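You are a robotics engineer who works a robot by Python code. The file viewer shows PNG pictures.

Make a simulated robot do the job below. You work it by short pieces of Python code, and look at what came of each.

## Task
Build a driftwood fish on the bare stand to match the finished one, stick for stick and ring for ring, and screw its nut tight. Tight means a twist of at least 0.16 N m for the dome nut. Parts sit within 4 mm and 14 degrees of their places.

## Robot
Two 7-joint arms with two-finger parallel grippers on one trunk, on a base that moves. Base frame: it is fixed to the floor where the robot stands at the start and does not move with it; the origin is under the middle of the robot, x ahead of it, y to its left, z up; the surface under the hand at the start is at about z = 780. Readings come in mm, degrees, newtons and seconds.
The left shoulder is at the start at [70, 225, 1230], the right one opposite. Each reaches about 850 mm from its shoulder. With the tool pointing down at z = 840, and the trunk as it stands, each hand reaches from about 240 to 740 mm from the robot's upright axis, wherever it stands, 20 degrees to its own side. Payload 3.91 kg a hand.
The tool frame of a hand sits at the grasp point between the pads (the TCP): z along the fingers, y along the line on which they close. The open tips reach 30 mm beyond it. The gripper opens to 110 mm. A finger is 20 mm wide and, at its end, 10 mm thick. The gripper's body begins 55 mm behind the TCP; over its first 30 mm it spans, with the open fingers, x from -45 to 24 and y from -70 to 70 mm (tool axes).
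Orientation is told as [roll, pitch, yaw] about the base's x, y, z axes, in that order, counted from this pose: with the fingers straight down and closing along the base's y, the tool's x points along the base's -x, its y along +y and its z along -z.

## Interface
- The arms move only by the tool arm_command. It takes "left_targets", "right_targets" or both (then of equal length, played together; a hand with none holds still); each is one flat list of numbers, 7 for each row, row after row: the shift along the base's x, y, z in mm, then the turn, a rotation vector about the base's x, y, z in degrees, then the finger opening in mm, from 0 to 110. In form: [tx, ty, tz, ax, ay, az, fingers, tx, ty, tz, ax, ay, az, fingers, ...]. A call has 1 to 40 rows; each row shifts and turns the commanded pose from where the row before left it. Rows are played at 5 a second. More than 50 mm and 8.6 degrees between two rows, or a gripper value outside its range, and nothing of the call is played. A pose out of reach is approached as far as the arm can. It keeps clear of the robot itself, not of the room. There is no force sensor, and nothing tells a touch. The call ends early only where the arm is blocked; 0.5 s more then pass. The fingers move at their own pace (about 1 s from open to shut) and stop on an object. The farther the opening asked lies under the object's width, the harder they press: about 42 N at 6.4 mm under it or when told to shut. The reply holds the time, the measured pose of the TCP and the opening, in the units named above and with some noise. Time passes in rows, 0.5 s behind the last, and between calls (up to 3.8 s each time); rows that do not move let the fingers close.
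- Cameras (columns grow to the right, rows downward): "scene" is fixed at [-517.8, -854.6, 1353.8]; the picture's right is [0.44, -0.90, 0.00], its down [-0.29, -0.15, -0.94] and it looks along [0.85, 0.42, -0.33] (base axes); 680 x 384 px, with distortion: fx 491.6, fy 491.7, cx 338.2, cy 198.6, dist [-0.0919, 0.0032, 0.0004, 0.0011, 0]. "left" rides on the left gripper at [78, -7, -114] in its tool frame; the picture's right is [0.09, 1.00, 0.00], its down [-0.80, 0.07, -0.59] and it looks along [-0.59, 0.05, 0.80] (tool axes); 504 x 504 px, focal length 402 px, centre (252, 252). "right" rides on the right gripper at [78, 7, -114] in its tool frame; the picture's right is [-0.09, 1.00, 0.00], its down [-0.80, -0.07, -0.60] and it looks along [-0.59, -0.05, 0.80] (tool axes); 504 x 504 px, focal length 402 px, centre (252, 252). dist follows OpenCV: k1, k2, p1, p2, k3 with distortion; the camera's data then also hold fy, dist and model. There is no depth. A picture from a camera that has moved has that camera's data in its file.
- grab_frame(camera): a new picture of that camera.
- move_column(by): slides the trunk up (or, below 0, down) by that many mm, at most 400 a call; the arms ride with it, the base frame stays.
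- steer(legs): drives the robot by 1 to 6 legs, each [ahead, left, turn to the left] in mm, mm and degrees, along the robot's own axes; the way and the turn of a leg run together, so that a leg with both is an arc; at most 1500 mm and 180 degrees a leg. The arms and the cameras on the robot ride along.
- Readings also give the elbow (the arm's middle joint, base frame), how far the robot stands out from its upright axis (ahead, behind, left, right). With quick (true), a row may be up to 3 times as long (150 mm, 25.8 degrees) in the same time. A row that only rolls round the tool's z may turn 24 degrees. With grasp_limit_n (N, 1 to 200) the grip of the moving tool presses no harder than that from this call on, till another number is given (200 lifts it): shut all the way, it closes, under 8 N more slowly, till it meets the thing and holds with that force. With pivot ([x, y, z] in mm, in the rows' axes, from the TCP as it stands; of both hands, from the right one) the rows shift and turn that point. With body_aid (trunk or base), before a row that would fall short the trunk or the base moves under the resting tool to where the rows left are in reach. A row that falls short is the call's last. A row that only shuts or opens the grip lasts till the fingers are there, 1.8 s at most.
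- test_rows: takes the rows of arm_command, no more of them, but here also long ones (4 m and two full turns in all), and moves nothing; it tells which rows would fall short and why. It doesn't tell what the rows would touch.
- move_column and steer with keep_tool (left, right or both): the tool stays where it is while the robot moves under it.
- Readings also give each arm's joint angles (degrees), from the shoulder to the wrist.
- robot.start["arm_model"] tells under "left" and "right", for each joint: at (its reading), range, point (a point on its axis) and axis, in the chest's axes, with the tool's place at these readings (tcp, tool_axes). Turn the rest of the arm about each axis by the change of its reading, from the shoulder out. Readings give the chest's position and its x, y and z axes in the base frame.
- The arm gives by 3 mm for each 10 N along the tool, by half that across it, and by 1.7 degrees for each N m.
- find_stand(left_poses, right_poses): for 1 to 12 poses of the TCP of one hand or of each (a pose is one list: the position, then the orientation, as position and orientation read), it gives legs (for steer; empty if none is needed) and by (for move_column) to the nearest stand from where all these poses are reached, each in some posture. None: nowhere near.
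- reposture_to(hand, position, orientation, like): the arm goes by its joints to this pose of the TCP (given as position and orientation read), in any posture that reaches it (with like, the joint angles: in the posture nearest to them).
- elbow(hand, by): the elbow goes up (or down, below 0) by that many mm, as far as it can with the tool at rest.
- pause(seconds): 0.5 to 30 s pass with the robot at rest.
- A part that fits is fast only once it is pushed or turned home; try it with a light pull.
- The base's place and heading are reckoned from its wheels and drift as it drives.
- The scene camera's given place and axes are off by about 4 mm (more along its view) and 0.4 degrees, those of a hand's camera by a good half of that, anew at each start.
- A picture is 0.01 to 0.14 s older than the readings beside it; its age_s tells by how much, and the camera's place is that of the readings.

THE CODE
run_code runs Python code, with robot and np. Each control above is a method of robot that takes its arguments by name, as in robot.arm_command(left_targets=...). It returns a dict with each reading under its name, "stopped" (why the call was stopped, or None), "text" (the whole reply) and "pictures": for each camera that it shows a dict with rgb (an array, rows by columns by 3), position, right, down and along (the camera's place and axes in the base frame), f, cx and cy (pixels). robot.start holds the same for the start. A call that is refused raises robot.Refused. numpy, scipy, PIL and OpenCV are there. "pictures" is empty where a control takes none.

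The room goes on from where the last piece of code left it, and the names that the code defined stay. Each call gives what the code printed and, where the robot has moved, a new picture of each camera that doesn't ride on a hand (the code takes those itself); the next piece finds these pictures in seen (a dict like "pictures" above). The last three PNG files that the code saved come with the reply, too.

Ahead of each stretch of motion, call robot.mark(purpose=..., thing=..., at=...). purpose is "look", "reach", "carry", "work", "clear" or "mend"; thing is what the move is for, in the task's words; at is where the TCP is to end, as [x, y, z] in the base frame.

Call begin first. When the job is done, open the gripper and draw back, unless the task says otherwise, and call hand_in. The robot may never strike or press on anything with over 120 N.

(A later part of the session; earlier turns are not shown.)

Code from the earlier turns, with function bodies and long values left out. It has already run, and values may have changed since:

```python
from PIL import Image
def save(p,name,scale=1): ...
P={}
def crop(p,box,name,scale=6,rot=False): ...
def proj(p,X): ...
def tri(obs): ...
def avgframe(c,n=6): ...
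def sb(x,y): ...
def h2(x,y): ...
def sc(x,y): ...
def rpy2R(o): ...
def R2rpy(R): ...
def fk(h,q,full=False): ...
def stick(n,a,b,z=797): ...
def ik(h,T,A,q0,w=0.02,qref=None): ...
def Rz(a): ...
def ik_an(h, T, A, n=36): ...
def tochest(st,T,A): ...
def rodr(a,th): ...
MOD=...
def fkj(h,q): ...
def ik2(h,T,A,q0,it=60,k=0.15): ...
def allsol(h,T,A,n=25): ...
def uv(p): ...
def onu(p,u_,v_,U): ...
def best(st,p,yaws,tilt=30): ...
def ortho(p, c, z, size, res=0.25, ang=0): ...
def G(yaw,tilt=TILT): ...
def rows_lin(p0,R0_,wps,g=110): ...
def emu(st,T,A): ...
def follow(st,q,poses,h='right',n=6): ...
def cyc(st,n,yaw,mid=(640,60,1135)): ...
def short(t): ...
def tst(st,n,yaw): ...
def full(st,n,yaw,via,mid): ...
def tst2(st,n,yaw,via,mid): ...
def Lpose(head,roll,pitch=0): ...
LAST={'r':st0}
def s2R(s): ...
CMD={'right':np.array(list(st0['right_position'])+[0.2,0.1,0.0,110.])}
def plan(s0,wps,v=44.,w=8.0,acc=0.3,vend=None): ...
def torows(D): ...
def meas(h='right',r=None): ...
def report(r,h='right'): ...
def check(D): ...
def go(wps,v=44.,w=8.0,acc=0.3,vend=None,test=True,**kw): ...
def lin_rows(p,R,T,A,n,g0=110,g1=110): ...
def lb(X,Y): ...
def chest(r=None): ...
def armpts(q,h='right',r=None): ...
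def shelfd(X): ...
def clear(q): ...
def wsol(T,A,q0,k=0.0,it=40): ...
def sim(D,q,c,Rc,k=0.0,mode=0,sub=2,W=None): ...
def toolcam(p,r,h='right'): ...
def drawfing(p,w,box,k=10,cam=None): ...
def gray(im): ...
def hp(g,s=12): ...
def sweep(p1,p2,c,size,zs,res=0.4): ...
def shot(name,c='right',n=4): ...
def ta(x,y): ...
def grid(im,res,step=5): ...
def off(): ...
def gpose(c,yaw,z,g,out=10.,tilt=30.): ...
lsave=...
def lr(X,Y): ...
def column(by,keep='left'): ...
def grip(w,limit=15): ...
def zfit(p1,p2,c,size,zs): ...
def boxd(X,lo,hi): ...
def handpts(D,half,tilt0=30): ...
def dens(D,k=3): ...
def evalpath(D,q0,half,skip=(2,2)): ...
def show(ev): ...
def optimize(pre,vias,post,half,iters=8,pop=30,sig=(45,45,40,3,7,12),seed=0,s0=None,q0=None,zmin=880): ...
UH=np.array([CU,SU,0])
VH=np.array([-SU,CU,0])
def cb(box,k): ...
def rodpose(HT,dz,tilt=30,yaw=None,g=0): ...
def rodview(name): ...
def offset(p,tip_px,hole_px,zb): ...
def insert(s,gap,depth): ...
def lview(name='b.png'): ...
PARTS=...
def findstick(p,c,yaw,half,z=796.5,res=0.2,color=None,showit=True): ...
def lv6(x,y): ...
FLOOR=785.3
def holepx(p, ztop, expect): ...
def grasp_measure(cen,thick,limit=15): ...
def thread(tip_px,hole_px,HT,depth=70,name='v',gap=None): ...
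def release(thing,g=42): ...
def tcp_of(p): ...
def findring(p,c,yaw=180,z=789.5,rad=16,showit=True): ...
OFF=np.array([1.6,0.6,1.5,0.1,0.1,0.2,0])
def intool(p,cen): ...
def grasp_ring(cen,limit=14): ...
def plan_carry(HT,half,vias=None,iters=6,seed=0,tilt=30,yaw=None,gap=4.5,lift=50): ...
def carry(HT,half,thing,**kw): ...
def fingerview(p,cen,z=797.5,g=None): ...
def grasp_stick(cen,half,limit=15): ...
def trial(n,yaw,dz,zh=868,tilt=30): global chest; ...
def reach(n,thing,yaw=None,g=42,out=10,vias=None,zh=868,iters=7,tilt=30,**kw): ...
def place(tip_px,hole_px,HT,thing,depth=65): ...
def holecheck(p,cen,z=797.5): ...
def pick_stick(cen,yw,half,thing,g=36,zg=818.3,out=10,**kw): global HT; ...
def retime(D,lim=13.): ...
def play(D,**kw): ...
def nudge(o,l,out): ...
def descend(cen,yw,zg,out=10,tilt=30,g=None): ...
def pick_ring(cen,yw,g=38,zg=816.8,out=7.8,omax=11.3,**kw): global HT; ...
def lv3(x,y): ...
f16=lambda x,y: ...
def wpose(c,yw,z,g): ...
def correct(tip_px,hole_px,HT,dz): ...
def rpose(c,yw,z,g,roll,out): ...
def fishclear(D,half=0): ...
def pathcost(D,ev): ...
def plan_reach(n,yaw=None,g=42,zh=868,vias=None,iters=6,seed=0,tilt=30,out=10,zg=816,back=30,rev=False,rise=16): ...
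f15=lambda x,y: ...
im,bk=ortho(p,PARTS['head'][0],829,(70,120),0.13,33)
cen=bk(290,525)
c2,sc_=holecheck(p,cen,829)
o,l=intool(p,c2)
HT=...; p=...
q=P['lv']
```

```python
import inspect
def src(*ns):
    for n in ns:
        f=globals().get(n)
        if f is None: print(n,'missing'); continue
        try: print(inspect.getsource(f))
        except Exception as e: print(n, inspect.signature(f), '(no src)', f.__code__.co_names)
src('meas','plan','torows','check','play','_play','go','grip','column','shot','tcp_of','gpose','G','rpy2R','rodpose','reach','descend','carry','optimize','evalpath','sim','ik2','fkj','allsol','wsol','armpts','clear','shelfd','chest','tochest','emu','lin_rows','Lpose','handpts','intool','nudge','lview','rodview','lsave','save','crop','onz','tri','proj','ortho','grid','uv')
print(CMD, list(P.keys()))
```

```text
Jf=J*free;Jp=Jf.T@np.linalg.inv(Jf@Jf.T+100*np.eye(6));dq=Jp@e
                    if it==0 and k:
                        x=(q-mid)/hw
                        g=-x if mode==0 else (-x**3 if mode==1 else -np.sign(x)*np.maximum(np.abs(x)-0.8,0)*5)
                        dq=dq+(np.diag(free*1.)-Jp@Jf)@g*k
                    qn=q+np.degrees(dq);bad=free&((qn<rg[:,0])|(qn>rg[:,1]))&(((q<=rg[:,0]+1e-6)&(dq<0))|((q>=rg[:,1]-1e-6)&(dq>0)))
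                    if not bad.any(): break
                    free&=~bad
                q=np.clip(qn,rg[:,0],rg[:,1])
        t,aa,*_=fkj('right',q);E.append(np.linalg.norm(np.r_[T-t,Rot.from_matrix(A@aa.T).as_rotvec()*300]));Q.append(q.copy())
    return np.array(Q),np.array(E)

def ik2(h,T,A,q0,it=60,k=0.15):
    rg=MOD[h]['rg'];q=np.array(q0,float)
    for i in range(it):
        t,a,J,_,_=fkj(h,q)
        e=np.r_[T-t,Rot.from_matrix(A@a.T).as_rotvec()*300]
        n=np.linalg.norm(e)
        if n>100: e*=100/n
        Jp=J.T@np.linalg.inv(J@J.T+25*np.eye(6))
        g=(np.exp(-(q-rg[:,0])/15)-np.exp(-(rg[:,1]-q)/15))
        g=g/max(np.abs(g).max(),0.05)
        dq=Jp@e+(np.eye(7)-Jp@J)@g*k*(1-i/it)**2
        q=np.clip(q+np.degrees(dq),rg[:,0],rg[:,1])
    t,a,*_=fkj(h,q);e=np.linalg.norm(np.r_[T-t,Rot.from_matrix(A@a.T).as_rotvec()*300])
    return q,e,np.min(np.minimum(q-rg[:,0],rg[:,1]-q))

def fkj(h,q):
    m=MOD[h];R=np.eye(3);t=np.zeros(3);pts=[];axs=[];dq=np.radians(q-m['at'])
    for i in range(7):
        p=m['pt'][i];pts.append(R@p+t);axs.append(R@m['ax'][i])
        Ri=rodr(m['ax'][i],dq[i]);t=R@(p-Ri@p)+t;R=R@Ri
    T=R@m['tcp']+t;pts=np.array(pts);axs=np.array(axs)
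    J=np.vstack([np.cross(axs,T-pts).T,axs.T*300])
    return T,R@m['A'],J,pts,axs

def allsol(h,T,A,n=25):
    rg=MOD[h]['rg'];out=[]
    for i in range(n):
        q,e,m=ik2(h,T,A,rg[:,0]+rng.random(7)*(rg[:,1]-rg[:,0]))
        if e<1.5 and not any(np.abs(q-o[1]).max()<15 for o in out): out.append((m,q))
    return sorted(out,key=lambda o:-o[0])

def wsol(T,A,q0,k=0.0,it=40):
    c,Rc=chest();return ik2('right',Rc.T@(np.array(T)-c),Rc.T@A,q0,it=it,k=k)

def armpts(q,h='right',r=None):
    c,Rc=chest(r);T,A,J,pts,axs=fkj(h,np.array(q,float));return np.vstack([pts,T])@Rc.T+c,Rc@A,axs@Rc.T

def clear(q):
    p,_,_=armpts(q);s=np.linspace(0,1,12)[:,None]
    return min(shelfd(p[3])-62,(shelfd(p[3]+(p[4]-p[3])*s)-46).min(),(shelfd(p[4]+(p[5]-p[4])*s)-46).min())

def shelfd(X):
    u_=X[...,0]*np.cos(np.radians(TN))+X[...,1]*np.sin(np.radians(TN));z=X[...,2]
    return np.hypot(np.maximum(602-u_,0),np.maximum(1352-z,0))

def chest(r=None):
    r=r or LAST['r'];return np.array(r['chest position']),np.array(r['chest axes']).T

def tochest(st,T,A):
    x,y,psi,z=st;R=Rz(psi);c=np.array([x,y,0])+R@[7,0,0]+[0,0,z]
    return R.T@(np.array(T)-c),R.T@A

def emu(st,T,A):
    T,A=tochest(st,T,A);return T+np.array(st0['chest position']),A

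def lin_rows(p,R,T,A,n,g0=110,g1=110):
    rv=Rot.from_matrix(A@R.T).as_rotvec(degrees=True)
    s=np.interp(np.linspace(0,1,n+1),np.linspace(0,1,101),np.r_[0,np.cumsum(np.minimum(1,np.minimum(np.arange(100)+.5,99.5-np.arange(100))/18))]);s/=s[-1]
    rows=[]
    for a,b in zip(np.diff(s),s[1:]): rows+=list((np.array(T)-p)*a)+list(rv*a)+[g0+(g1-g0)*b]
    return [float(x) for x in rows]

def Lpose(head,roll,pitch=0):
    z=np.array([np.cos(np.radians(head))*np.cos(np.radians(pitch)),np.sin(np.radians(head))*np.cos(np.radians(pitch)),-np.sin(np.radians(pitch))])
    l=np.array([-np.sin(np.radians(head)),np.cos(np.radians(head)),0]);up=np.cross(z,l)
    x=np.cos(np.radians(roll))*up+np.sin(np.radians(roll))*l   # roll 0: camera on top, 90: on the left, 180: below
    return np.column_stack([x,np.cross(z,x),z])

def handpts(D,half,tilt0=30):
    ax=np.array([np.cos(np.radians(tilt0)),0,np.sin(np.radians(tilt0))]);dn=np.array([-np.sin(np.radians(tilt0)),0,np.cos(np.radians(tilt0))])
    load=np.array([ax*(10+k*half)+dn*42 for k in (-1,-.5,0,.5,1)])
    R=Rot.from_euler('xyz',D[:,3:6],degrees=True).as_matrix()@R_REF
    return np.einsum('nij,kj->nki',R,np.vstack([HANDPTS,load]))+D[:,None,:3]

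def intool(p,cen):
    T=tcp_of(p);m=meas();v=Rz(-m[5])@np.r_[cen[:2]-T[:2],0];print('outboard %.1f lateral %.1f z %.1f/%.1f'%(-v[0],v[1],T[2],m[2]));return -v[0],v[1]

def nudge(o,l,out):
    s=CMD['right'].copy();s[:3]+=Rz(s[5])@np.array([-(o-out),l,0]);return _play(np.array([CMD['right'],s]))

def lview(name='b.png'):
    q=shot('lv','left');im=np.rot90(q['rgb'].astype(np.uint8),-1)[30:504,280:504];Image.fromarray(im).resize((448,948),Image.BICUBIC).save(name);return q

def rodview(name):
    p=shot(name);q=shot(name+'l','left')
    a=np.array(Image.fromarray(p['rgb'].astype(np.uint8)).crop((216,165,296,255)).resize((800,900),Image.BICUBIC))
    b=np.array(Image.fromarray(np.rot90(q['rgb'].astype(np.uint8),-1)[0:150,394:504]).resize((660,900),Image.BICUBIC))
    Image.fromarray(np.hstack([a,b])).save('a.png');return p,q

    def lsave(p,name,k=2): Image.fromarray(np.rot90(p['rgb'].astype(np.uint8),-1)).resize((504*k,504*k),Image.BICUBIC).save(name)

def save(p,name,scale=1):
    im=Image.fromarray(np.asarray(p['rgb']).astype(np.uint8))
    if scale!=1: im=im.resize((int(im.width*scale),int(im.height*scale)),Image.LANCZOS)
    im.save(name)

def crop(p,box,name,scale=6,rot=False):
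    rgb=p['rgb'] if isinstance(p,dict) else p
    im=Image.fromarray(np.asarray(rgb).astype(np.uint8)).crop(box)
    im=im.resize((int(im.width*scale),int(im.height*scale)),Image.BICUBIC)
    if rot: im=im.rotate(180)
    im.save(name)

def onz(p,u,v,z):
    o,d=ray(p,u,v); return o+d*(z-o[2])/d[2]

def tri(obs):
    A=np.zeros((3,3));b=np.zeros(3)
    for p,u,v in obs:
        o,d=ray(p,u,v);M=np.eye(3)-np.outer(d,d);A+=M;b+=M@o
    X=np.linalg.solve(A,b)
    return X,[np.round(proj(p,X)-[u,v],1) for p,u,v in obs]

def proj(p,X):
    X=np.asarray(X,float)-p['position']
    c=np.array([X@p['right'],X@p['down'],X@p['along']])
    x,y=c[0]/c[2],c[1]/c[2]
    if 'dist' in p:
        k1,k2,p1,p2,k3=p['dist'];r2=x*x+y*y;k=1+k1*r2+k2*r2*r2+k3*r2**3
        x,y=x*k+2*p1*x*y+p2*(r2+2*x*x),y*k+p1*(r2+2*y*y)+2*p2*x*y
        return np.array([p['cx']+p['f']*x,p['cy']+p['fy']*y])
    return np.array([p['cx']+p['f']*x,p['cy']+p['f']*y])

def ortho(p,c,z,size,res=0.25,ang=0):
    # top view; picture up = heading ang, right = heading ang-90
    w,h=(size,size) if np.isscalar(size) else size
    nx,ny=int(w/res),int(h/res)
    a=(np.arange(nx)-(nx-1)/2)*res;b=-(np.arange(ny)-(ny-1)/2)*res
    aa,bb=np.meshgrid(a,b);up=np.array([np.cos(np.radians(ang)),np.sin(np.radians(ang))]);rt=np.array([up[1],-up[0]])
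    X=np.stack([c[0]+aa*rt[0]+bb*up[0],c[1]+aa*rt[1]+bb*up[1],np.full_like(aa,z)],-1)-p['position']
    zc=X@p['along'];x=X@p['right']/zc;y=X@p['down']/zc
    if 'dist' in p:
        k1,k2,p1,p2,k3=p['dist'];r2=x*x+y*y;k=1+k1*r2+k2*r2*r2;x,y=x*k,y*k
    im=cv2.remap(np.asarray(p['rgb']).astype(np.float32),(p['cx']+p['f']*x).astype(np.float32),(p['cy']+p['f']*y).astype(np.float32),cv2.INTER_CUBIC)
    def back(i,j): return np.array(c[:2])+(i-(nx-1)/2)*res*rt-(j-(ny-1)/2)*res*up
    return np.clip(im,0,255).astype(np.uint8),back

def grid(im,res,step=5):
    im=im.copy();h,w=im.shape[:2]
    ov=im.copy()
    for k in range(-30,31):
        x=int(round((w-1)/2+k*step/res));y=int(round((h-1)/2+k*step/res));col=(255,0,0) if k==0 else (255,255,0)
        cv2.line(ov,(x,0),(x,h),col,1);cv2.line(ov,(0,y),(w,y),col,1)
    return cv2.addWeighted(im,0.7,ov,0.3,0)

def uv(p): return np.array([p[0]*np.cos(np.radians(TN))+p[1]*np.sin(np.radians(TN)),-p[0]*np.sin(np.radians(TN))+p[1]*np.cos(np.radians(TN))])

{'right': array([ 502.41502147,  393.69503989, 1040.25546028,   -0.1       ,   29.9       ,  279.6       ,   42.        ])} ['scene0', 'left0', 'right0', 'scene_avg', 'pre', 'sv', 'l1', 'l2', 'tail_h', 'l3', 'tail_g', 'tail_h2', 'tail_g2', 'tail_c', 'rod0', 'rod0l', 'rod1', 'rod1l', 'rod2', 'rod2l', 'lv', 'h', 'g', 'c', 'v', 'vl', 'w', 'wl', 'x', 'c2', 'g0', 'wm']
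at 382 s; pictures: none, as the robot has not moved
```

```python
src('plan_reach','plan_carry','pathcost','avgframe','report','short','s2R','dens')
ps=shot('s','scene');save(ps,'a.png',2)
q=shot('lv','left');lsave(q,'b.png')
crop(P['sv'] if 'rgb' in P['sv'] else ps,(0,0,504,504),'c.png',2)
for k in P:
    if isinstance(P[k],dict) and 'position' in P[k]: print(k,np.round(P[k]['position']),np.round(P[k]['along'],2))
```

```text
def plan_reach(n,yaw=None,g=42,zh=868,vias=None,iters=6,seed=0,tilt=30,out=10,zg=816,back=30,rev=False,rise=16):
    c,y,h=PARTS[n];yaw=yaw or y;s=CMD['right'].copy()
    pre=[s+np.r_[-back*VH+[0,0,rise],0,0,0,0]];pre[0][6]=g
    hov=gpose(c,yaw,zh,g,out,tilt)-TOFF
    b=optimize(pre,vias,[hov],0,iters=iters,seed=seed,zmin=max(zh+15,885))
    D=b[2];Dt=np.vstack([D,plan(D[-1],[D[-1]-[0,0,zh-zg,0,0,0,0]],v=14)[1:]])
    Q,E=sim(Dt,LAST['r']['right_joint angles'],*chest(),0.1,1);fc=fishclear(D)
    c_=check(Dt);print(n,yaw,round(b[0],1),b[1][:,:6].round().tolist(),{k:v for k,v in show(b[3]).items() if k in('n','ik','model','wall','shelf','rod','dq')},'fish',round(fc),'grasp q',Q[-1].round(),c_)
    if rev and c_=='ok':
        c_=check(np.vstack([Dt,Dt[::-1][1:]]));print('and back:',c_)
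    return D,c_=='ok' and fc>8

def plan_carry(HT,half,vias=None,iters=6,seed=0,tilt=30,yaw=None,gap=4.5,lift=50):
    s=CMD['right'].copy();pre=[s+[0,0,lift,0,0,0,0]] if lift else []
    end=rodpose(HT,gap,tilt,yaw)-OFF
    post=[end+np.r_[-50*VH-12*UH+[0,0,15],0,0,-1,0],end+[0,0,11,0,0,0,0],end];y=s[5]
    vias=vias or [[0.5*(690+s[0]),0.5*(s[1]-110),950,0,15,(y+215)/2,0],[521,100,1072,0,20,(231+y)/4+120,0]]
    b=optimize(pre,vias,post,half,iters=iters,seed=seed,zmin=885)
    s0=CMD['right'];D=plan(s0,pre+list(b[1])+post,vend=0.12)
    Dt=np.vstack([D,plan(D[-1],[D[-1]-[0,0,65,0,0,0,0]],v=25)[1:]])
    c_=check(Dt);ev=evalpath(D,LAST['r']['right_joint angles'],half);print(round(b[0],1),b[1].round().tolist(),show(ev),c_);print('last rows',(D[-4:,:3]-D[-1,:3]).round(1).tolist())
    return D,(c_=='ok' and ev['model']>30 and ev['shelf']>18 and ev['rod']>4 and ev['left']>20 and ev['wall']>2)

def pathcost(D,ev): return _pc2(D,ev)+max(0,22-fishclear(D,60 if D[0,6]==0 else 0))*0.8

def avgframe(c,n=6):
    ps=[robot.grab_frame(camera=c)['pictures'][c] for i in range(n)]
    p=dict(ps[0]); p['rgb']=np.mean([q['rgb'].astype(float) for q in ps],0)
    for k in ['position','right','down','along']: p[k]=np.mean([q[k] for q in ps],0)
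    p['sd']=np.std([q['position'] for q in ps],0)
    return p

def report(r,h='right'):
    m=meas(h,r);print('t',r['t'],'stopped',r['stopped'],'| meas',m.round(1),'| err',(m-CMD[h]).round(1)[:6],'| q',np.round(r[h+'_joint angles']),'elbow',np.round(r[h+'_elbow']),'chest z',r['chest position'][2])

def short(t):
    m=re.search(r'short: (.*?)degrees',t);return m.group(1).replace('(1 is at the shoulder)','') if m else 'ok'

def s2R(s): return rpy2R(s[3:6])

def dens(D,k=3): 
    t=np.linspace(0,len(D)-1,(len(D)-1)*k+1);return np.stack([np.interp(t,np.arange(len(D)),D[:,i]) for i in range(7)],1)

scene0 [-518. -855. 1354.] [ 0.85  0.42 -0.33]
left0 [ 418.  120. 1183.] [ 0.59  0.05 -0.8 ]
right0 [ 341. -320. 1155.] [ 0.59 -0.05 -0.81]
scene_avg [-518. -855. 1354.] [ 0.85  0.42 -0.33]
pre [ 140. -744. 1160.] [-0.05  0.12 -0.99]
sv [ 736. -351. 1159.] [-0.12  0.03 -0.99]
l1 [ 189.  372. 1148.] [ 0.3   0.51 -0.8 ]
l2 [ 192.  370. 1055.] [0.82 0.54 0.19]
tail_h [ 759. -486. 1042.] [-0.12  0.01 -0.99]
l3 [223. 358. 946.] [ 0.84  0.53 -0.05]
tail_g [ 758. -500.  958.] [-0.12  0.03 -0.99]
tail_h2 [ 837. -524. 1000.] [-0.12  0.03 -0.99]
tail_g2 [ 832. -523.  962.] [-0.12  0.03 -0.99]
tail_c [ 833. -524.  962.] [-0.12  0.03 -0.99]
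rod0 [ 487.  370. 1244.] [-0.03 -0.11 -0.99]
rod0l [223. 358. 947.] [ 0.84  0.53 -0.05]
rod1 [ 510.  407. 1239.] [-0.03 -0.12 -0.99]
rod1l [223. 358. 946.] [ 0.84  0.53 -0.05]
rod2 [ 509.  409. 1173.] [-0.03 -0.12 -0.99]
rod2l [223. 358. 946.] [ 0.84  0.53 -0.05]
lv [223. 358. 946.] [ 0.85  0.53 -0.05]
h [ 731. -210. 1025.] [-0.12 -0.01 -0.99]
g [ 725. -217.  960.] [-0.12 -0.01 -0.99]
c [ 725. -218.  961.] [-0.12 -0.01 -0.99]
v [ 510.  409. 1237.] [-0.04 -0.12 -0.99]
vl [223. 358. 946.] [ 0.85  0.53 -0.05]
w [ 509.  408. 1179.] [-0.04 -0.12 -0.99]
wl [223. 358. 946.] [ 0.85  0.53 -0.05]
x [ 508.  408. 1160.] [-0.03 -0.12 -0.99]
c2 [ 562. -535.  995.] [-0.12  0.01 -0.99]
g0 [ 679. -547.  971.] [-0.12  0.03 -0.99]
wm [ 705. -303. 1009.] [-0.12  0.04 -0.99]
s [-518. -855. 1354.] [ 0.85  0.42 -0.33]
at 382 s; pictures: a.png, b.png, c.png
```

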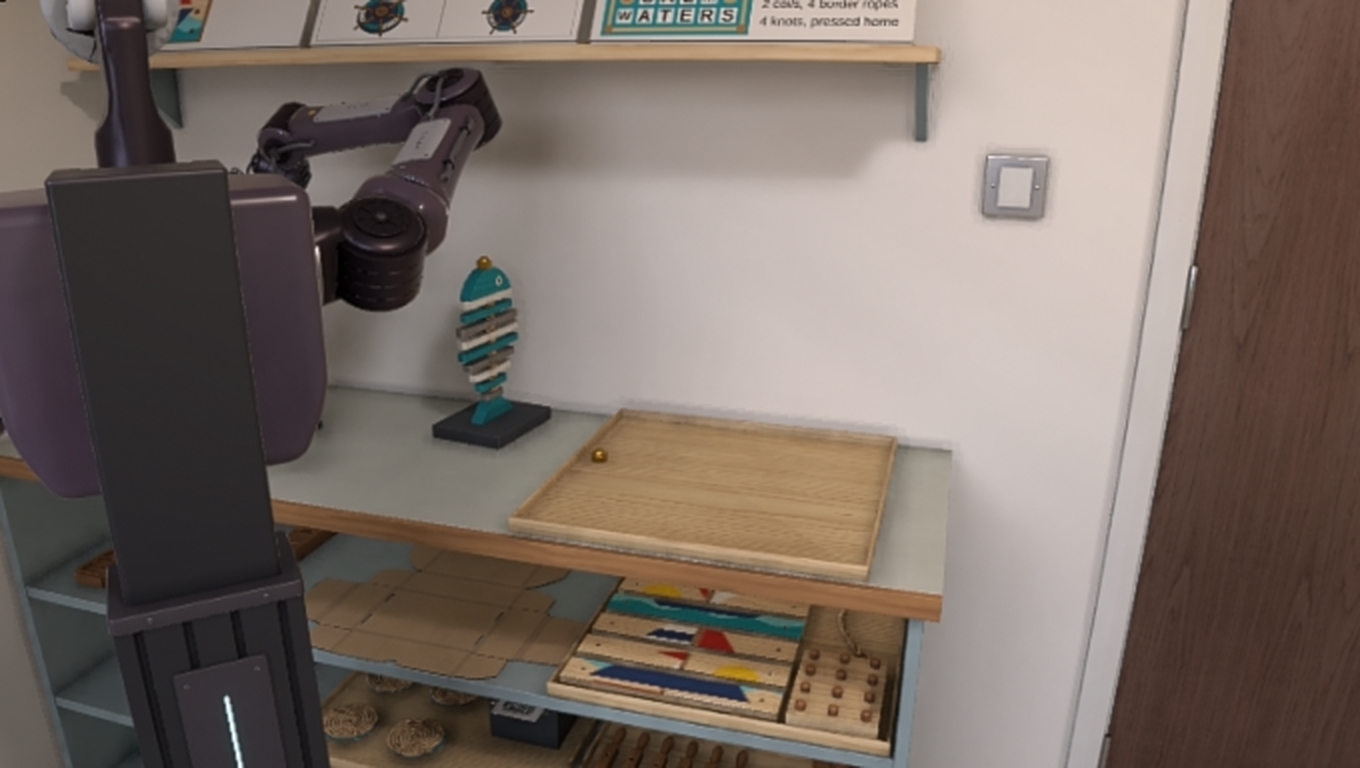

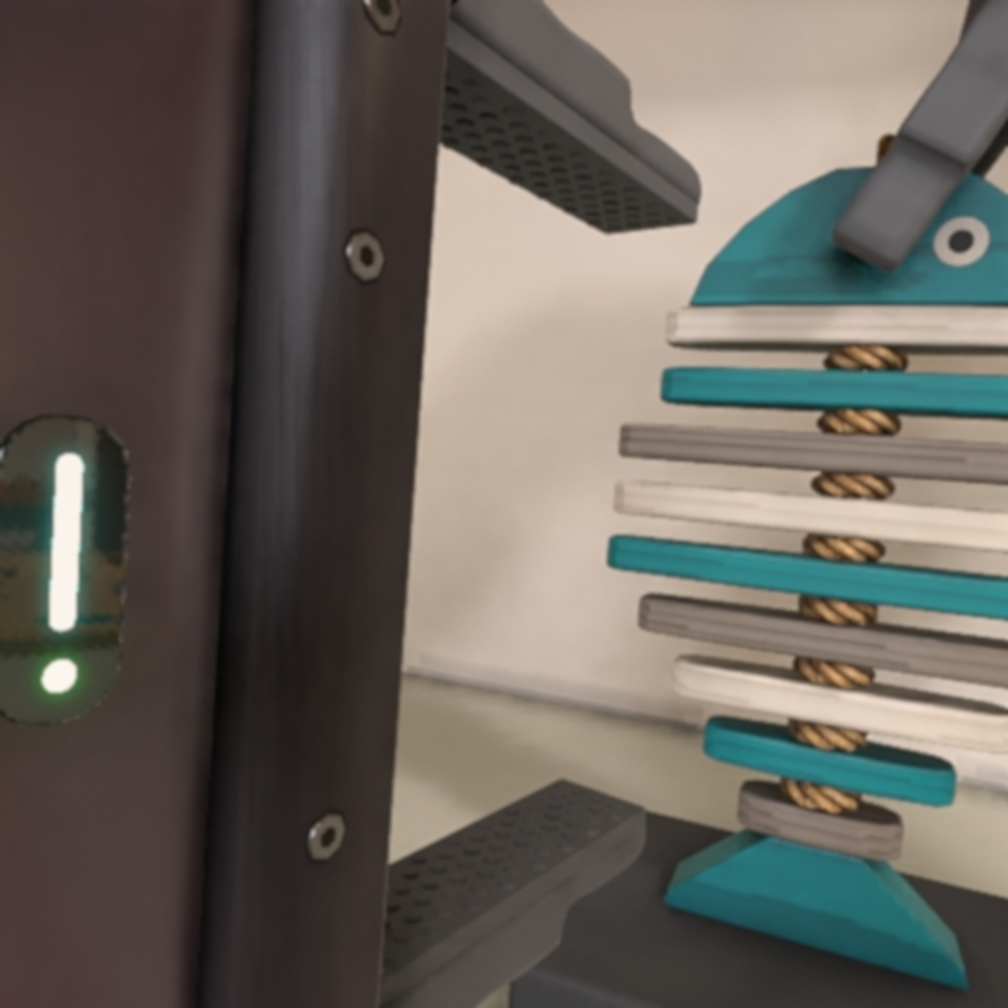

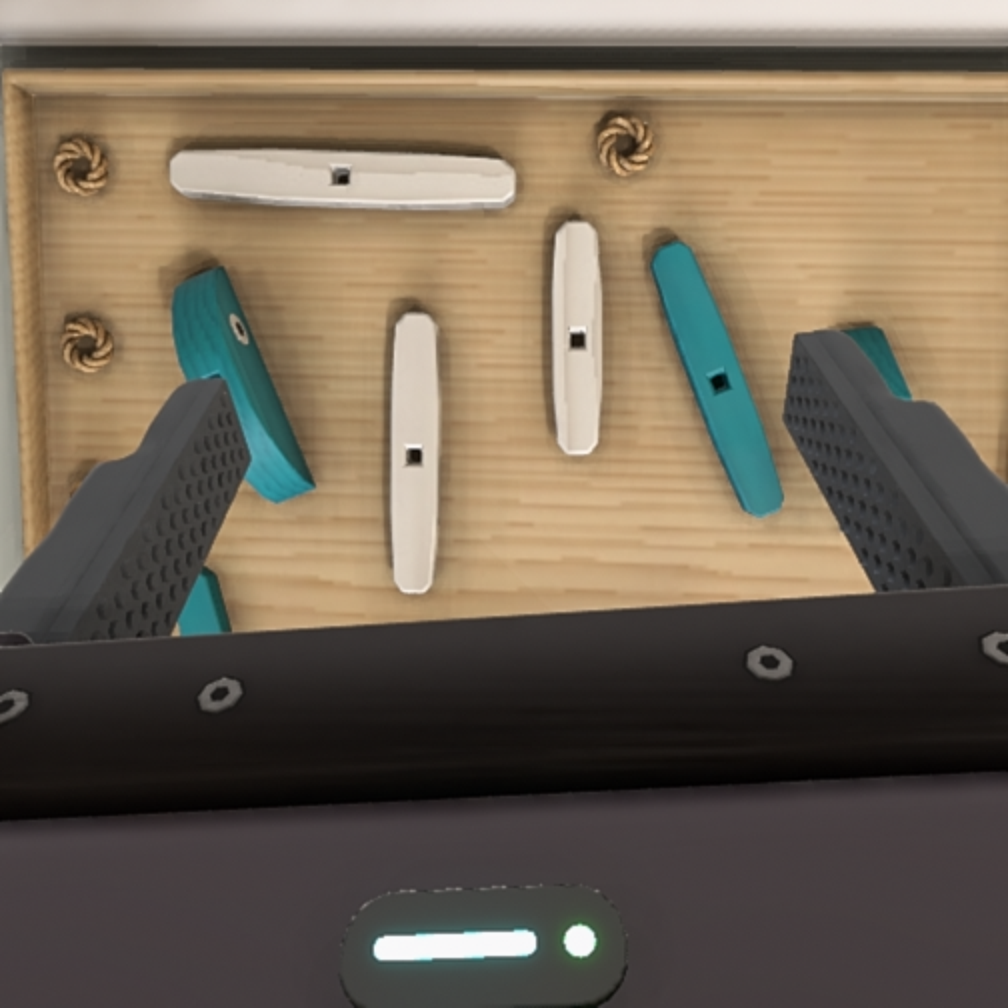

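```python
q0=np.array(LAST['r']['right_joint angles'])
pts,A,axs=armpts(q0);print(pts.round())
c,Rc=chest()
for tilt in (0,5,10,15):
  for yaw in (280,):
    T=np.array([502.7,406.7,1088.])
    for dz in (0,40,80,-40):
        cc=c+[0,0,dz]
        sols=allsol('right',Rc.T@(T-cc),Rc.T@G(yaw,tilt),n=20)
        for m,q in sols[:4]:
            p=fkj('right',q)[3]@Rc.T+cc;s=np.linspace(0,1,12)[:,None]
            cl=min(shelfd(p[3])-62,(shelfd(p[3]+(p[4]-p[3])*s)-46).min(),(shelfd(p[4]+(p[5]-p[4])*s)-46).min())
            print(tilt,yaw,dz,'margin',round(m),q.round(),'elbow',p[3].round(),'wrist',p[5].round(),'clear',round(cl))
        if not sols: print(tilt,yaw,dz,'none')
```

```text
[[ 212.  -71. 1160.]
 [ 269. -111. 1160.]
 [ 346.  -93. 1202.]
 [ 524.  -31. 1298.]
 [ 497.  251. 1264.]
 [ 517.  297. 1208.]
 [ 512.  325. 1161.]
 [ 501.  391. 1044.]]
0 280 0 none
0 280 40 margin 6 [ 122.   -1. -141.   49.  -73.   57.  -91.] elbow [ 403.  115. 1347.] wrist [ 503.  407. 1278.] clear 34
0 280 40 margin 0 [121. -17. 147.  44.  81.  53.  30.] elbow [ 353.  145. 1333.] wrist [ 503.  407. 1278.] clear -17
0 280 80 margin 8 [ 116.    2. -133.   49.  -76.   46.  -92.] elbow [ 424.  117. 1361.] wrist [ 503.  407. 1278.] clear 31
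0 280 80 margin 2 [119. -21. 143.  50.  76.  47.  23.] elbow [ 337.  155. 1362.] wrist [ 503.  407. 1278.] clear -20
0 280 -40 none
5 280 0 margin 8 [ 128.    3. -139.   54.  -70.   57.  -87.] elbow [ 411.   90. 1333.] wrist [ 505.  390. 1277.] clear 35
5 280 0 margin 0 [126. -17. 147.  47.  82.  49.  28.] elbow [ 345.  134. 1318.] wrist [ 506.  390. 1277.] clear -15
5 280 40 margin 13 [ 123.    7. -132.   57.  -71.   47.  -87.] elbow [ 434.   90. 1352.] wrist [ 505.  390. 1277.] clear 32
5 280 40 margin 2 [125. -21. 144.  54.  76.  44.  21.] elbow [ 328.  143. 1349.] wrist [ 506.  390. 1277.] clear -16
5 280 40 margin 1 [ 130.    4. -146.   65.  -49.   56.  -71.] elbow [ 414.   80. 1381.] wrist [ 505.  390. 1277.] clear 35
5 280 80 margin 13 [ 121.    8. -134.   62.  -64.   44.  -81.] elbow [ 443.   88. 1383.] wrist [ 505.  390. 1277.] clear 31
5 280 80 margin 3 [ 113.   11. -116.   54.  -81.   31.  -93.] elbow [ 461.   95. 1347.] wrist [ 505.  390. 1277.] clear 21
5 280 80 margin 0 [124. -23. 147.  60.  67.  42.  13.] elbow [ 321.  148. 1383.] wrist [ 506.  390. 1277.] clear -13
5 280 -40 none
10 280 0 margin 13 [ 127.   11. -128.   60.  -71.   46.  -86.] elbow [ 443.   67. 1328.] wrist [ 508.  374. 1275.] clear 33
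10 280 0 margin 2 [129. -21. 141.  55.  80.  39.  22.] elbow [ 321.  135. 1325.] wrist [ 508.  374. 1275.] clear -14
10 280 40 margin 8 [ 119.   15. -118.   61.  -76.   34.  -89.] elbow [ 468.   70. 1334.] wrist [ 508.  374. 1275.] clear 26
10 280 40 margin 1 [ 133.    9. -146.   71.  -43.   51.  -66.] elbow [ 429.   59. 1390.] wrist [ 508.  374. 1275.] clear 35
10 280 80 margin 20 [ 120.   15. -126.   67.  -64.   36.  -81.] elbow [ 470.   67. 1375.] wrist [ 508.  374. 1275.] clear 27
10 280 80 margin 5 [ 128.   11. -142.   72.  -45.   45.  -68.] elbow [ 446.   65. 1408.] wrist [ 508.  374. 1275.] clear 32
10 280 80 margin 4 [ 110.   18. -107.   60.  -80.   22.  -91.] elbow [ 488.   73. 1334.] wrist [ 508.  374. 1275.] clear 15
10 280 -40 margin 11 [ 132.    6. -136.   57.  -68.   56.  -86.] elbow [ 418.   68. 1310.] wrist [ 508.  374. 1275.] clear 37
10 280 -40 margin 0 [130. -16. 146.  48.  84.  46.  28.] elbow [ 342.  122. 1296.] wrist [ 508.  374. 1275.] clear -11
15 280 0 margin 20 [ 129.   17. -127.   68.  -63.   42.  -80.] elbow [ 462.   41. 1333.] wrist [ 511.  358. 1272.] clear 34
15 280 0 margin 4 [ 119.   19. -109.   62.  -80.   29.  -91.] elbow [ 481.   52. 1296.] wrist [ 511.  358. 1272.] clear 24
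15 280 40 margin 21 [ 124.   19. -124.   71.  -63.   35.  -80.] elbow [ 479.   43. 1350.] wrist [ 511.  358. 1272.] clear 30
15 280 40 margin 7 [ 115.   22. -107.   66.  -77.   25.  -88.] elbow [ 495.   50. 1315.] wrist [ 511.  358. 1272.] clear 19
15 280 40 margin 1 [ 135.   13. -146.   77.  -36.   46.  -62.] elbow [ 441.   40. 1395.] wrist [ 511.  358. 1272.] clear 36
15 280 80 margin 22 [ 119.   21. -121.   72.  -62.   30.  -79.] elbow [ 491.   46. 1368.] wrist [ 511.  358. 1272.] clear 25
15 280 80 margin 4 [105.  24. -96.  66. -80.  13. -91.] elbow [ 511.   53. 1311.] wrist [ 511.  358. 1272.] clear 7
15 280 -40 margin 17 [ 132.   13. -130.   64.  -65.   48.  -82.] elbow [ 444.   43. 1310.] wrist [ 511.  358. 1272.] clear 38
15 280 -40 margin 4 [ 139.   11. -143.   70.  -45.   55.  -68.] elbow [ 423.   33. 1334.] wrist [ 511.  358. 1272.] clear 40
15 280 -40 margin 3 [134. -20. 143.  57.  80.  38.  21.] elbow [ 320.  119. 1306.] wrist [ 511.  358. 1272.] clear -7
at 382 s; pictures: none, as the robot has not moved
```

```python
def clear_at(q,cc,Rc):
    p=fkj('right',q)[3]@Rc.T+cc;s=np.linspace(0,1,12)[:,None]
    return min(shelfd(p[3])-62,(shelfd(p[3]+(p[4]-p[3])*s)-46).min(),(shelfd(p[4]+(p[5]-p[4])*s)-46).min()),p
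c,Rc=chest();rg=MOD['right']['rg']
T=np.array([502.7,406.7,1090.])
qL=np.array(LAST['r']['left_joint angles']);TL=np.array(LAST['r']['left_position']);AL=rpy2R(LAST['r']['left_orientation'])
for dv in (100,150,200,250):
  for dz in (-40,0,40,80):
    cc=c+np.r_[dv*VH,dz]
    q,e,m=ik2('right',Rc.T@(T-cc),Rc.T@G(280,0),q0,it=80,k=0.1)
    cl,p=clear_at(q,cc,Rc)
    ql,el,ml=ik2('left',Rc.T@(TL-cc),Rc.T@AL,qL,it=40,k=0.0);pl=fkj('left',ql)[3]@Rc.T+cc
    print(dv,dz,'e %.1f m %.0f'%(e,m),q.round(),'elb uv',uv(p[3]).round(),p[3][2].round(),'clear',round(cl),'| left e %.1f m %.0f'%(el,ml),ql.round(),uv(pl[3]).round(),pl[3][2].round())
```

```text
Traceback (most recent call last):
  File "code120", line 9, in <module>
    cc=c+np.r_[dv*VH,dz]
       ~^~~~~~~~~~~~~~~~
ValueError: operands could not be broadcast together with shapes (3,) (4,)
at 382 s; pictures: none, as the robot has not moved
```

```python
for dv in (100,150,200,250):
  for dz in (-40,0,40,80):
    cc=c+dv*VH+[0,0,dz]
    q,e,m=ik2('right',Rc.T@(T-cc),Rc.T@G(280,0),q0,it=80,k=0.1)
    cl,p=clear_at(q,cc,Rc)
    ql,el,ml=ik2('left',Rc.T@(TL-cc),Rc.T@AL,qL,it=40,k=0.0);pl=fkj('left',ql)[3]@Rc.T+cc
    print(dv,dz,'e %.1f m %.0f'%(e,m),q.round(),'elb uv',uv(p[3]).round(),p[3][2].round(),'clear',round(cl),'| left e %.1f m %.0f'%(el,ml),ql.round(),uv(pl[3]).round(),pl[3][2].round())
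```

```text
100 -40 e 102.0 m 0 [-44. 147.  51.  71. -84.  46. -97.] elb uv [485. -32.] 1298.0 clear -22 | left e 0.0 m 17 [  70.   49. -106.  117.   25.   -6.  155.] [-77. 554.] 1041.0
100 0 e 75.5 m 0 [-50. 147.  57.  74. -84.  39. -93.] elb uv [496. -21.] 1320.0 clear -20 | left e 0.0 m 20 [  66.   46. -107.  113.   29.   -3.  152.] [-70. 548.] 1062.0
100 40 e 53.8 m 0 [-56. 147.  61.  77. -84.  32. -91.] elb uv [506. -10.] 1339.0 clear -14 | left e 0.0 m 22 [  61.   43. -109.  107.   32.    1.  150.] [-62. 541.] 1083.0
100 80 e 36.7 m 0 [-62. 147.  66.  78. -84.  26. -89.] elb uv [516.   1.] 1355.0 clear -10 | left e 0.0 m 23 [  57.   40. -110.  100.   36.    4.  149.] [-53. 531.] 1103.0
150 -40 e 44.8 m 0 [-38. 147.  49.  81. -84.  46. -96.] elb uv [471.   4.] 1316.0 clear 6 | left e 0.0 m 23 [  67.   44. -106.  121.   28.  -13.  149.] [-55. 599.] 1026.0
150 0 e 16.5 m 0 [-44. 147.  53.  85. -84.  39. -92.] elb uv [483.  16.] 1340.0 clear 16 | left e 0.0 m 26 [  63.   42. -108.  116.   32.   -9.  146.] [-50. 592.] 1046.0
150 40 e 3.9 m 0 [-46. 147.  52.  89. -79.  36. -87.] elb uv [490.  22.] 1371.0 clear 21 | left e 0.0 m 27 [  59.   39. -110.  110.   35.   -5.  145.] [-45. 583.] 1067.0
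150 80 e 1.3 m 0 [-48. 147.  48.  93. -72.  33. -83.] elb uv [494.  26.] 1403.0 clear 21 | left e 0.0 m 28 [  55.   36. -111.  104.   38.   -1.  144.] [-39. 572.] 1088.0
200 -40 e 2.1 m 0 [-30. 147.  43.  91. -84.  47. -95.] elb uv [452.  33.] 1336.0 clear 28 | left e 0.0 m 22 [  64.   37. -107.  122.   31.  -20.  143.] [-27. 639.] 1005.0
200 0 e 0.1 m 0 [-29. 147.  37.  97. -73.  45. -87.] elb uv [452.  31.] 1377.0 clear 29 | left e 0.0 m 27 [  60.   36. -109.  117.   35.  -15.  141.] [-26. 630.] 1026.0
200 40 e 0.0 m 3 [-33. 144.  37. 101. -70.  40. -84.] elb uv [468.  30.] 1401.0 clear 26 | left e 0.0 m 32 [  56.   34. -111.  112.   38.  -10.  139.] [-24. 619.] 1048.0
200 80 e 0.0 m 5 [-38. 142.  38. 103. -67.  35. -82.] elb uv [482.  32.] 1423.0 clear 22 | left e 0.0 m 33 [  52.   31. -112.  105.   40.   -6.  139.] [-21. 607.] 1070.0
250 -40 e 0.0 m 1 [-17. 146.  28. 101. -75.  51. -93.] elb uv [420.  43.] 1359.0 clear 31 | left e 0.0 m 21 [  61.   30. -107.  123.   36.  -25.  136.] [  4. 670.] 981.0
250 0 e 0.0 m 5 [-20. 142.  28. 105. -71.  45. -89.] elb uv [438.  37.] 1383.0 clear 29 | left e 0.0 m 26 [  56.   29. -109.  118.   39.  -20.  134.] [  0. 660.] 1002.0
250 40 e 0.0 m 8 [-24. 139.  29. 108. -68.  39. -86.] elb uv [455.  36.] 1406.0 clear 26 | left e 0.0 m 32 [  52.   27. -111.  112.   41.  -15.  133.] [ -2. 649.] 1025.0
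250 80 e 0.0 m 10 [-29. 137.  29. 110. -66.  34. -84.] elb uv [471.  37.] 1429.0 clear 22 | left e 0.0 m 35 [  49.   25. -112.  105.   43.  -10.  133.] [ -2. 637.] 1049.0
at 382 s; pictures: none, as the robot has not moved
```

```python
for dth in (0,8,15):
 for du in (0,25):
  for dv in (180,220,260):
    R2=Rz(dth)@Rc;cc=c+dv*VH+du*UH
    q,e,m=ik2('right',R2.T@(T-cc),R2.T@G(280,0),q0,it=80,k=0.1)
    cl,p=clear_at(q,cc,R2)
    ql,el,ml=ik2('left',R2.T@(TL-cc),R2.T@AL,qL,it=40,k=0.0);pl=fkj('left',ql)[3]@R2.T+cc
    print(dth,du,dv,'e %.1f m %.0f'%(e,m),q.round(),'elb',uv(p[3]).round(),p[3][2].round(),'clear',round(cl),'| left e %.1f m %.0f'%(el,ml),ql.round(),uv(pl[3]).round(),pl[3][2].round())
for dv in (200,230,260,290):
    s1=np.r_[T-dv*VH,0,0,280,42]
    via=np.r_[T-dv*VH-80*UH-100*VH+[0,0,20],0,5,260,42]
    D=plan(CMD['right'],[via,s1],v=80,w=15)
    S=np.array([s1-[0,0,0,0,0,a,0] for a in np.linspace(0,240,7)[1:]]+[s1-[0,0,0,0,0,a,0] for a in np.linspace(240,-80,9)[1:]])
    t=robot.test_rows(right_targets=torows(np.vstack([D,S])))['text'];print(dv,len(D),t[:600])
```

```text
0 0 180 e 1.4 m 0 [-36. 147.  44.  93. -79.  43. -89.] elb [466.  27.] 1362.0 clear 27 | left e 0.0 m 27 [  61.   38. -109.  117.   34.  -13.  143.] [-36. 615.] 1034.0
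0 0 220 e 0.0 m 2 [-26. 145.  33. 101. -72.  45. -88.] elb [447.  33.] 1380.0 clear 29 | left e 0.0 m 26 [  59.   33. -109.  118.   37.  -17.  138.] [-16. 643.] 1017.0
0 0 260 e 0.0 m 5 [-18. 142.  27. 107. -71.  45. -90.] elb [435.  39.] 1383.0 clear 29 | left e 0.0 m 26 [  56.   27. -110.  118.   40.  -21.  133.] [  6. 665.] 997.0
0 25 180 e 0.8 m 0 [-33. 147.  44.  98. -76.  43. -84.] elb [485.  21.] 1370.0 clear 27 | left e 0.0 m 23 [  60.   42. -110.  121.   35.  -12.  140.] [-32. 618.] 1037.0
0 25 220 e 0.0 m 3 [-24. 144.  35. 106. -72.  45. -83.] elb [468.  25.] 1382.0 clear 29 | left e 0.0 m 22 [  57.   37. -111.  122.   38.  -16.  135.] [-10. 646.] 1017.0
0 25 260 e 0.0 m 6 [-16. 141.  28. 112. -71.  45. -85.] elb [455.  30.] 1385.0 clear 29 | left e 0.0 m 22 [  54.   30. -111.  122.   42.  -20.  129.] [ 12. 669.] 996.0
8 0 180 e 0.0 m 4 [-21. 143.  27. 102. -72.  45. -85.] elb [460.  28.] 1381.0 clear 29 | left e 0.0 m 26 [  63.   29. -108.  112.   28.  -10.  146.] [-57. 594.] 1029.0
8 0 220 e 0.0 m 7 [-13. 140.  19. 108. -71.  45. -86.] elb [450.  32.] 1384.0 clear 29 | left e 0.0 m 30 [  60.   25. -108.  113.   31.  -15.  142.] [-39. 623.] 1014.0
8 0 260 e 0.0 m 9 [ -4. 138.  11. 113. -71.  45. -89.] elb [435.  39.] 1384.0 clear 29 | left e 0.0 m 31 [  57.   20. -109.  113.   34.  -19.  137.] [-20. 647.] 996.0
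8 25 180 e 0.0 m 5 [-19. 142.  29. 107. -71.  45. -80.] elb [482.  20.] 1383.0 clear 29 | left e 0.0 m 28 [  62.   34. -109.  116.   30.  -10.  144.] [-53. 597.] 1031.0
8 25 220 e 0.0 m 8 [-11. 139.  21. 113. -71.  45. -82.] elb [471.  24.] 1385.0 clear 29 | left e 0.0 m 27 [  59.   29. -110.  117.   32.  -15.  139.] [-35. 627.] 1014.0
8 25 260 e 0.0 m 9 [ -1. 138.  13. 118. -71.  46. -85.] elb [455.  29.] 1384.0 clear 29 | left e 0.0 m 26 [  56.   24. -111.  118.   35.  -19.  134.] [-15. 651.] 995.0
15 0 180 e 0.0 m 8 [ -9. 139.  13. 108. -71.  45. -84.] elb [461.  27.] 1384.0 clear 29 | left e 0.0 m 23 [  63.   22. -107.  107.   25.   -8.  149.] [-72. 573.] 1026.0
15 0 220 e 0.0 m 9 [  0. 138.   5. 113. -71.  45. -87.] elb [448.  33.] 1384.0 clear 29 | left e 0.0 m 28 [  61.   18. -108.  108.   27.  -12.  144.] [-57. 602.] 1012.0
15 0 260 e 0.0 m 9 [ 10. 138.  -3. 117. -72.  45. -91.] elb [432.  41.] 1382.0 clear 29 | left e 0.0 m 32 [  58.   14. -109.  109.   29.  -17.  140.] [-41. 627.] 996.0
15 25 180 e 0.0 m 8 [ -7. 139.  15. 112. -71.  45. -80.] elb [483.  20.] 1384.0 clear 29 | left e 0.0 m 26 [  63.   26. -109.  111.   26.   -8.  146.] [-69. 577.] 1028.0
15 25 220 e 0.0 m 10 [  3. 137.   7. 118. -71.  45. -82.] elb [469.  24.] 1384.0 clear 29 | left e 0.0 m 30 [  60.   22. -109.  113.   28.  -12.  142.] [-53. 607.] 1012.0
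15 25 260 e 0.0 m 9 [ 13. 138.  -2. 122. -72.  46. -86.] elb [452.  31.] 1380.0 clear 29 | left e 0.0 m 30 [  57.   18. -110.  114.   30.  -17.  137.] [-36. 632.] 994.0
200 10 every row is in reach
230 11 every row is in reach
260 11 every row is in reach
290 11 every row is in reach
at 382 s; pictures: scene
```

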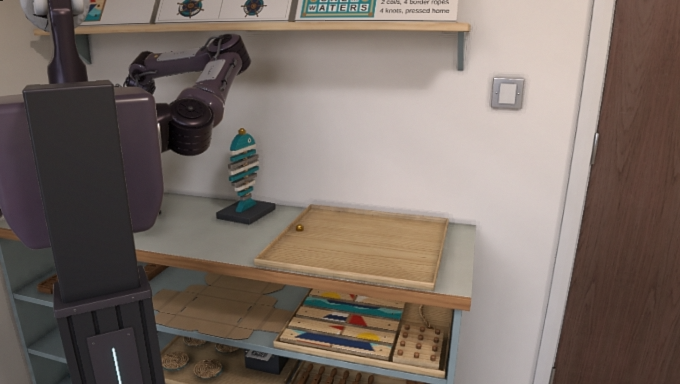

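```python
p=P['h'];print(proj(p,[652.7,-150.3,790]))
u_,v_=proj(p,[652.7,-150.3,790]).astype(int)
crop(p,(u_-50,v_-50,u_+50,v_+50),'a.png',9)
im,back=ortho(p,(652.7,-150.3),795,60,res=0.07,ang=10.5);Image.fromarray(grid(im,0.07)).save('b.png')
for k in ['g','wm','c','left0','right0']:
    print(k,proj(P[k],[652.7,-150.3,790]).round(),proj(P[k],[700,85,1055]).round())
crop(P['left0'],(0,0,504,504),'c.png',2)
```

```text
[123.52092089 274.95349062]
g [ 60. 283.] [1439.  716.]
wm [ -3. 274.] [5411.  668.]
c [ 61. 282.] [1468.  732.]
left0 [-13. 193.] [161. 473.]
right0 [420. 271.] [894. 547.]
at 382 s; pictures: a.png, b.png, c.png
```

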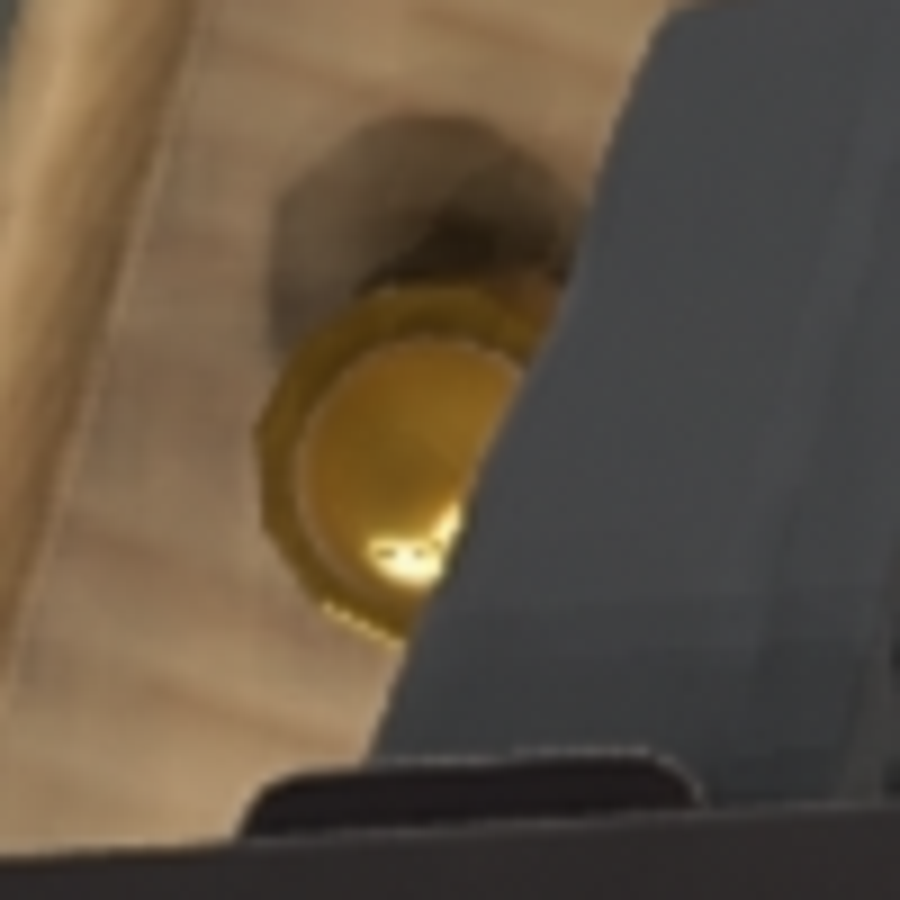

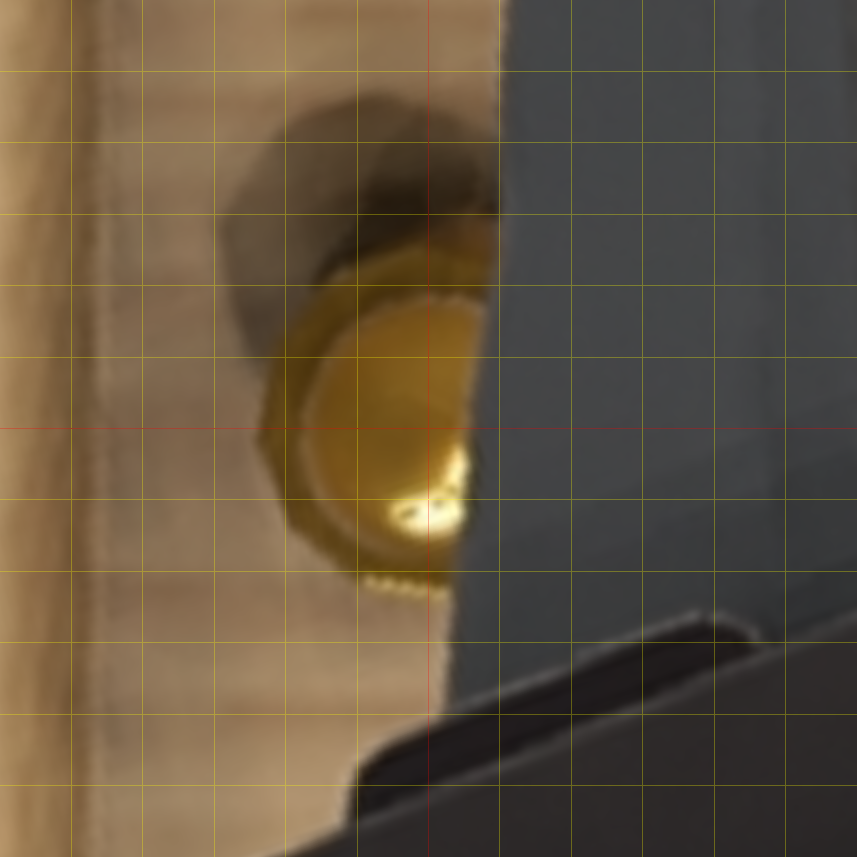

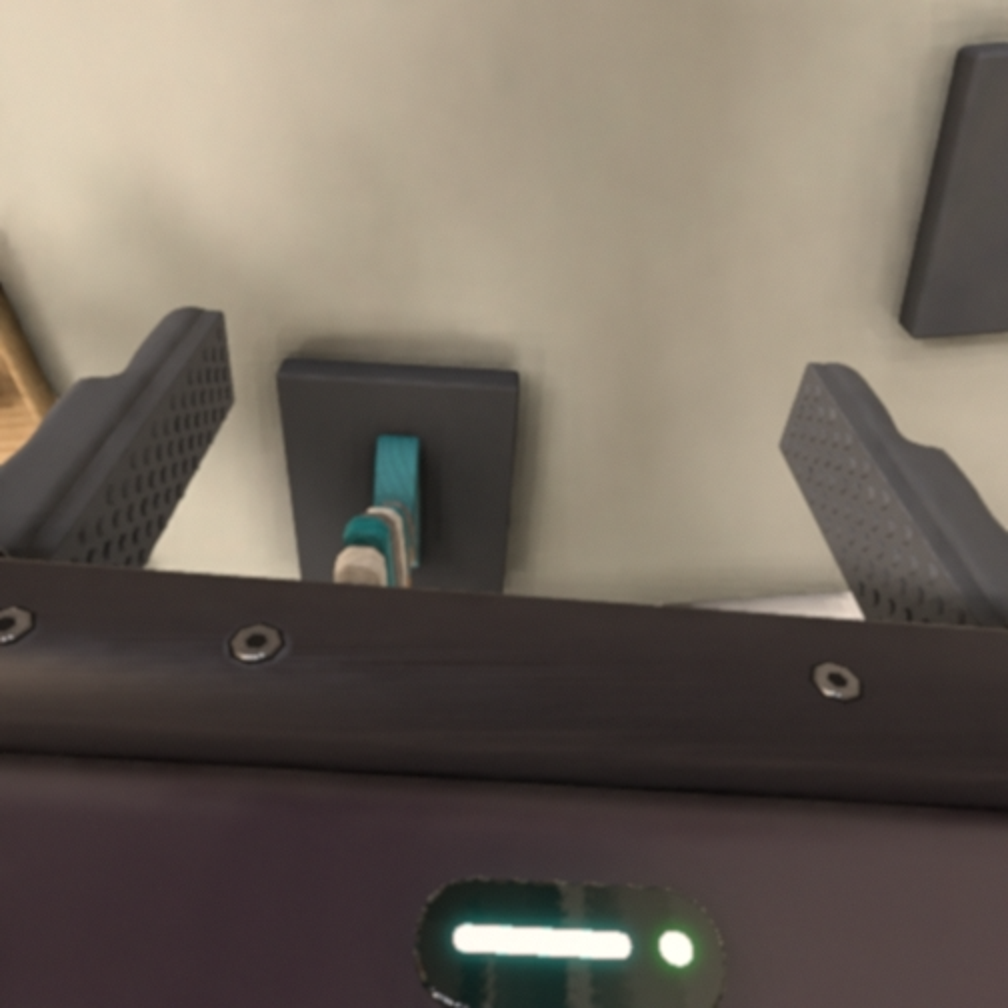

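```python
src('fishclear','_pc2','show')
STACK=1046.
PARTS['nut']=((652.7,-150.5),280.,10)
for yaw in (280.,270.,100.):
    vias=[[500,120,1105,0,15,(255+yaw)/2+8,42],[640,-130,960,0,5,yaw-5,42]]
    Dn,ok=plan_reach('nut',yaw,g=42,zh=860,vias=vias,iters=7,tilt=0,out=0,zg=816,back=22,rise=55,rev=False)
    print(ok)
```

```text
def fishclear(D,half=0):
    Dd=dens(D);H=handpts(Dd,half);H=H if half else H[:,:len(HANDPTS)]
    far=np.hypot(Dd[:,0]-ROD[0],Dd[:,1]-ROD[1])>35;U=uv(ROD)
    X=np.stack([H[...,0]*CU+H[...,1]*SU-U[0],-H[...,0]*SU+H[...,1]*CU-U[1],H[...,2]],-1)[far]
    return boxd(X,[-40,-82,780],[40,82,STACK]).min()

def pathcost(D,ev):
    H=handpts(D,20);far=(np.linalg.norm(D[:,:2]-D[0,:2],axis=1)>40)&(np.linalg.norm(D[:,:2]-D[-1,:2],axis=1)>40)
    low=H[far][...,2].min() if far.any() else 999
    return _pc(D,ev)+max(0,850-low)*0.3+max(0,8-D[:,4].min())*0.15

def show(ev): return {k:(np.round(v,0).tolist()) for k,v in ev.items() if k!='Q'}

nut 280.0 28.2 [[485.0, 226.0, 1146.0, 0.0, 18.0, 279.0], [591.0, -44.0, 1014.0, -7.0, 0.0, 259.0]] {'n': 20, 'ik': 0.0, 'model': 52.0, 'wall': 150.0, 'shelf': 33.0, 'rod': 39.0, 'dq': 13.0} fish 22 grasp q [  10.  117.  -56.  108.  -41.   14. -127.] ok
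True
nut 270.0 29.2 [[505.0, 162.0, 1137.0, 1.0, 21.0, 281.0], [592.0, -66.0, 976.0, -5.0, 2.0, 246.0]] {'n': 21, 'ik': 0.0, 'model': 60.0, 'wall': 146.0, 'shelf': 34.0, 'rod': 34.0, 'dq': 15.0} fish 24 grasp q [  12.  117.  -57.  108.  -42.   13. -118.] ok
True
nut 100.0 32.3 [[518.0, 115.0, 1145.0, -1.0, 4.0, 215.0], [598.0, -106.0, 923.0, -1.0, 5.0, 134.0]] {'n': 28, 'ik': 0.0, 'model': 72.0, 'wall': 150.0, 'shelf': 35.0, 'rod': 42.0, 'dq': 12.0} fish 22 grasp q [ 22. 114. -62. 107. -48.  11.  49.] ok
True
at 382 s; pictures: scene
```

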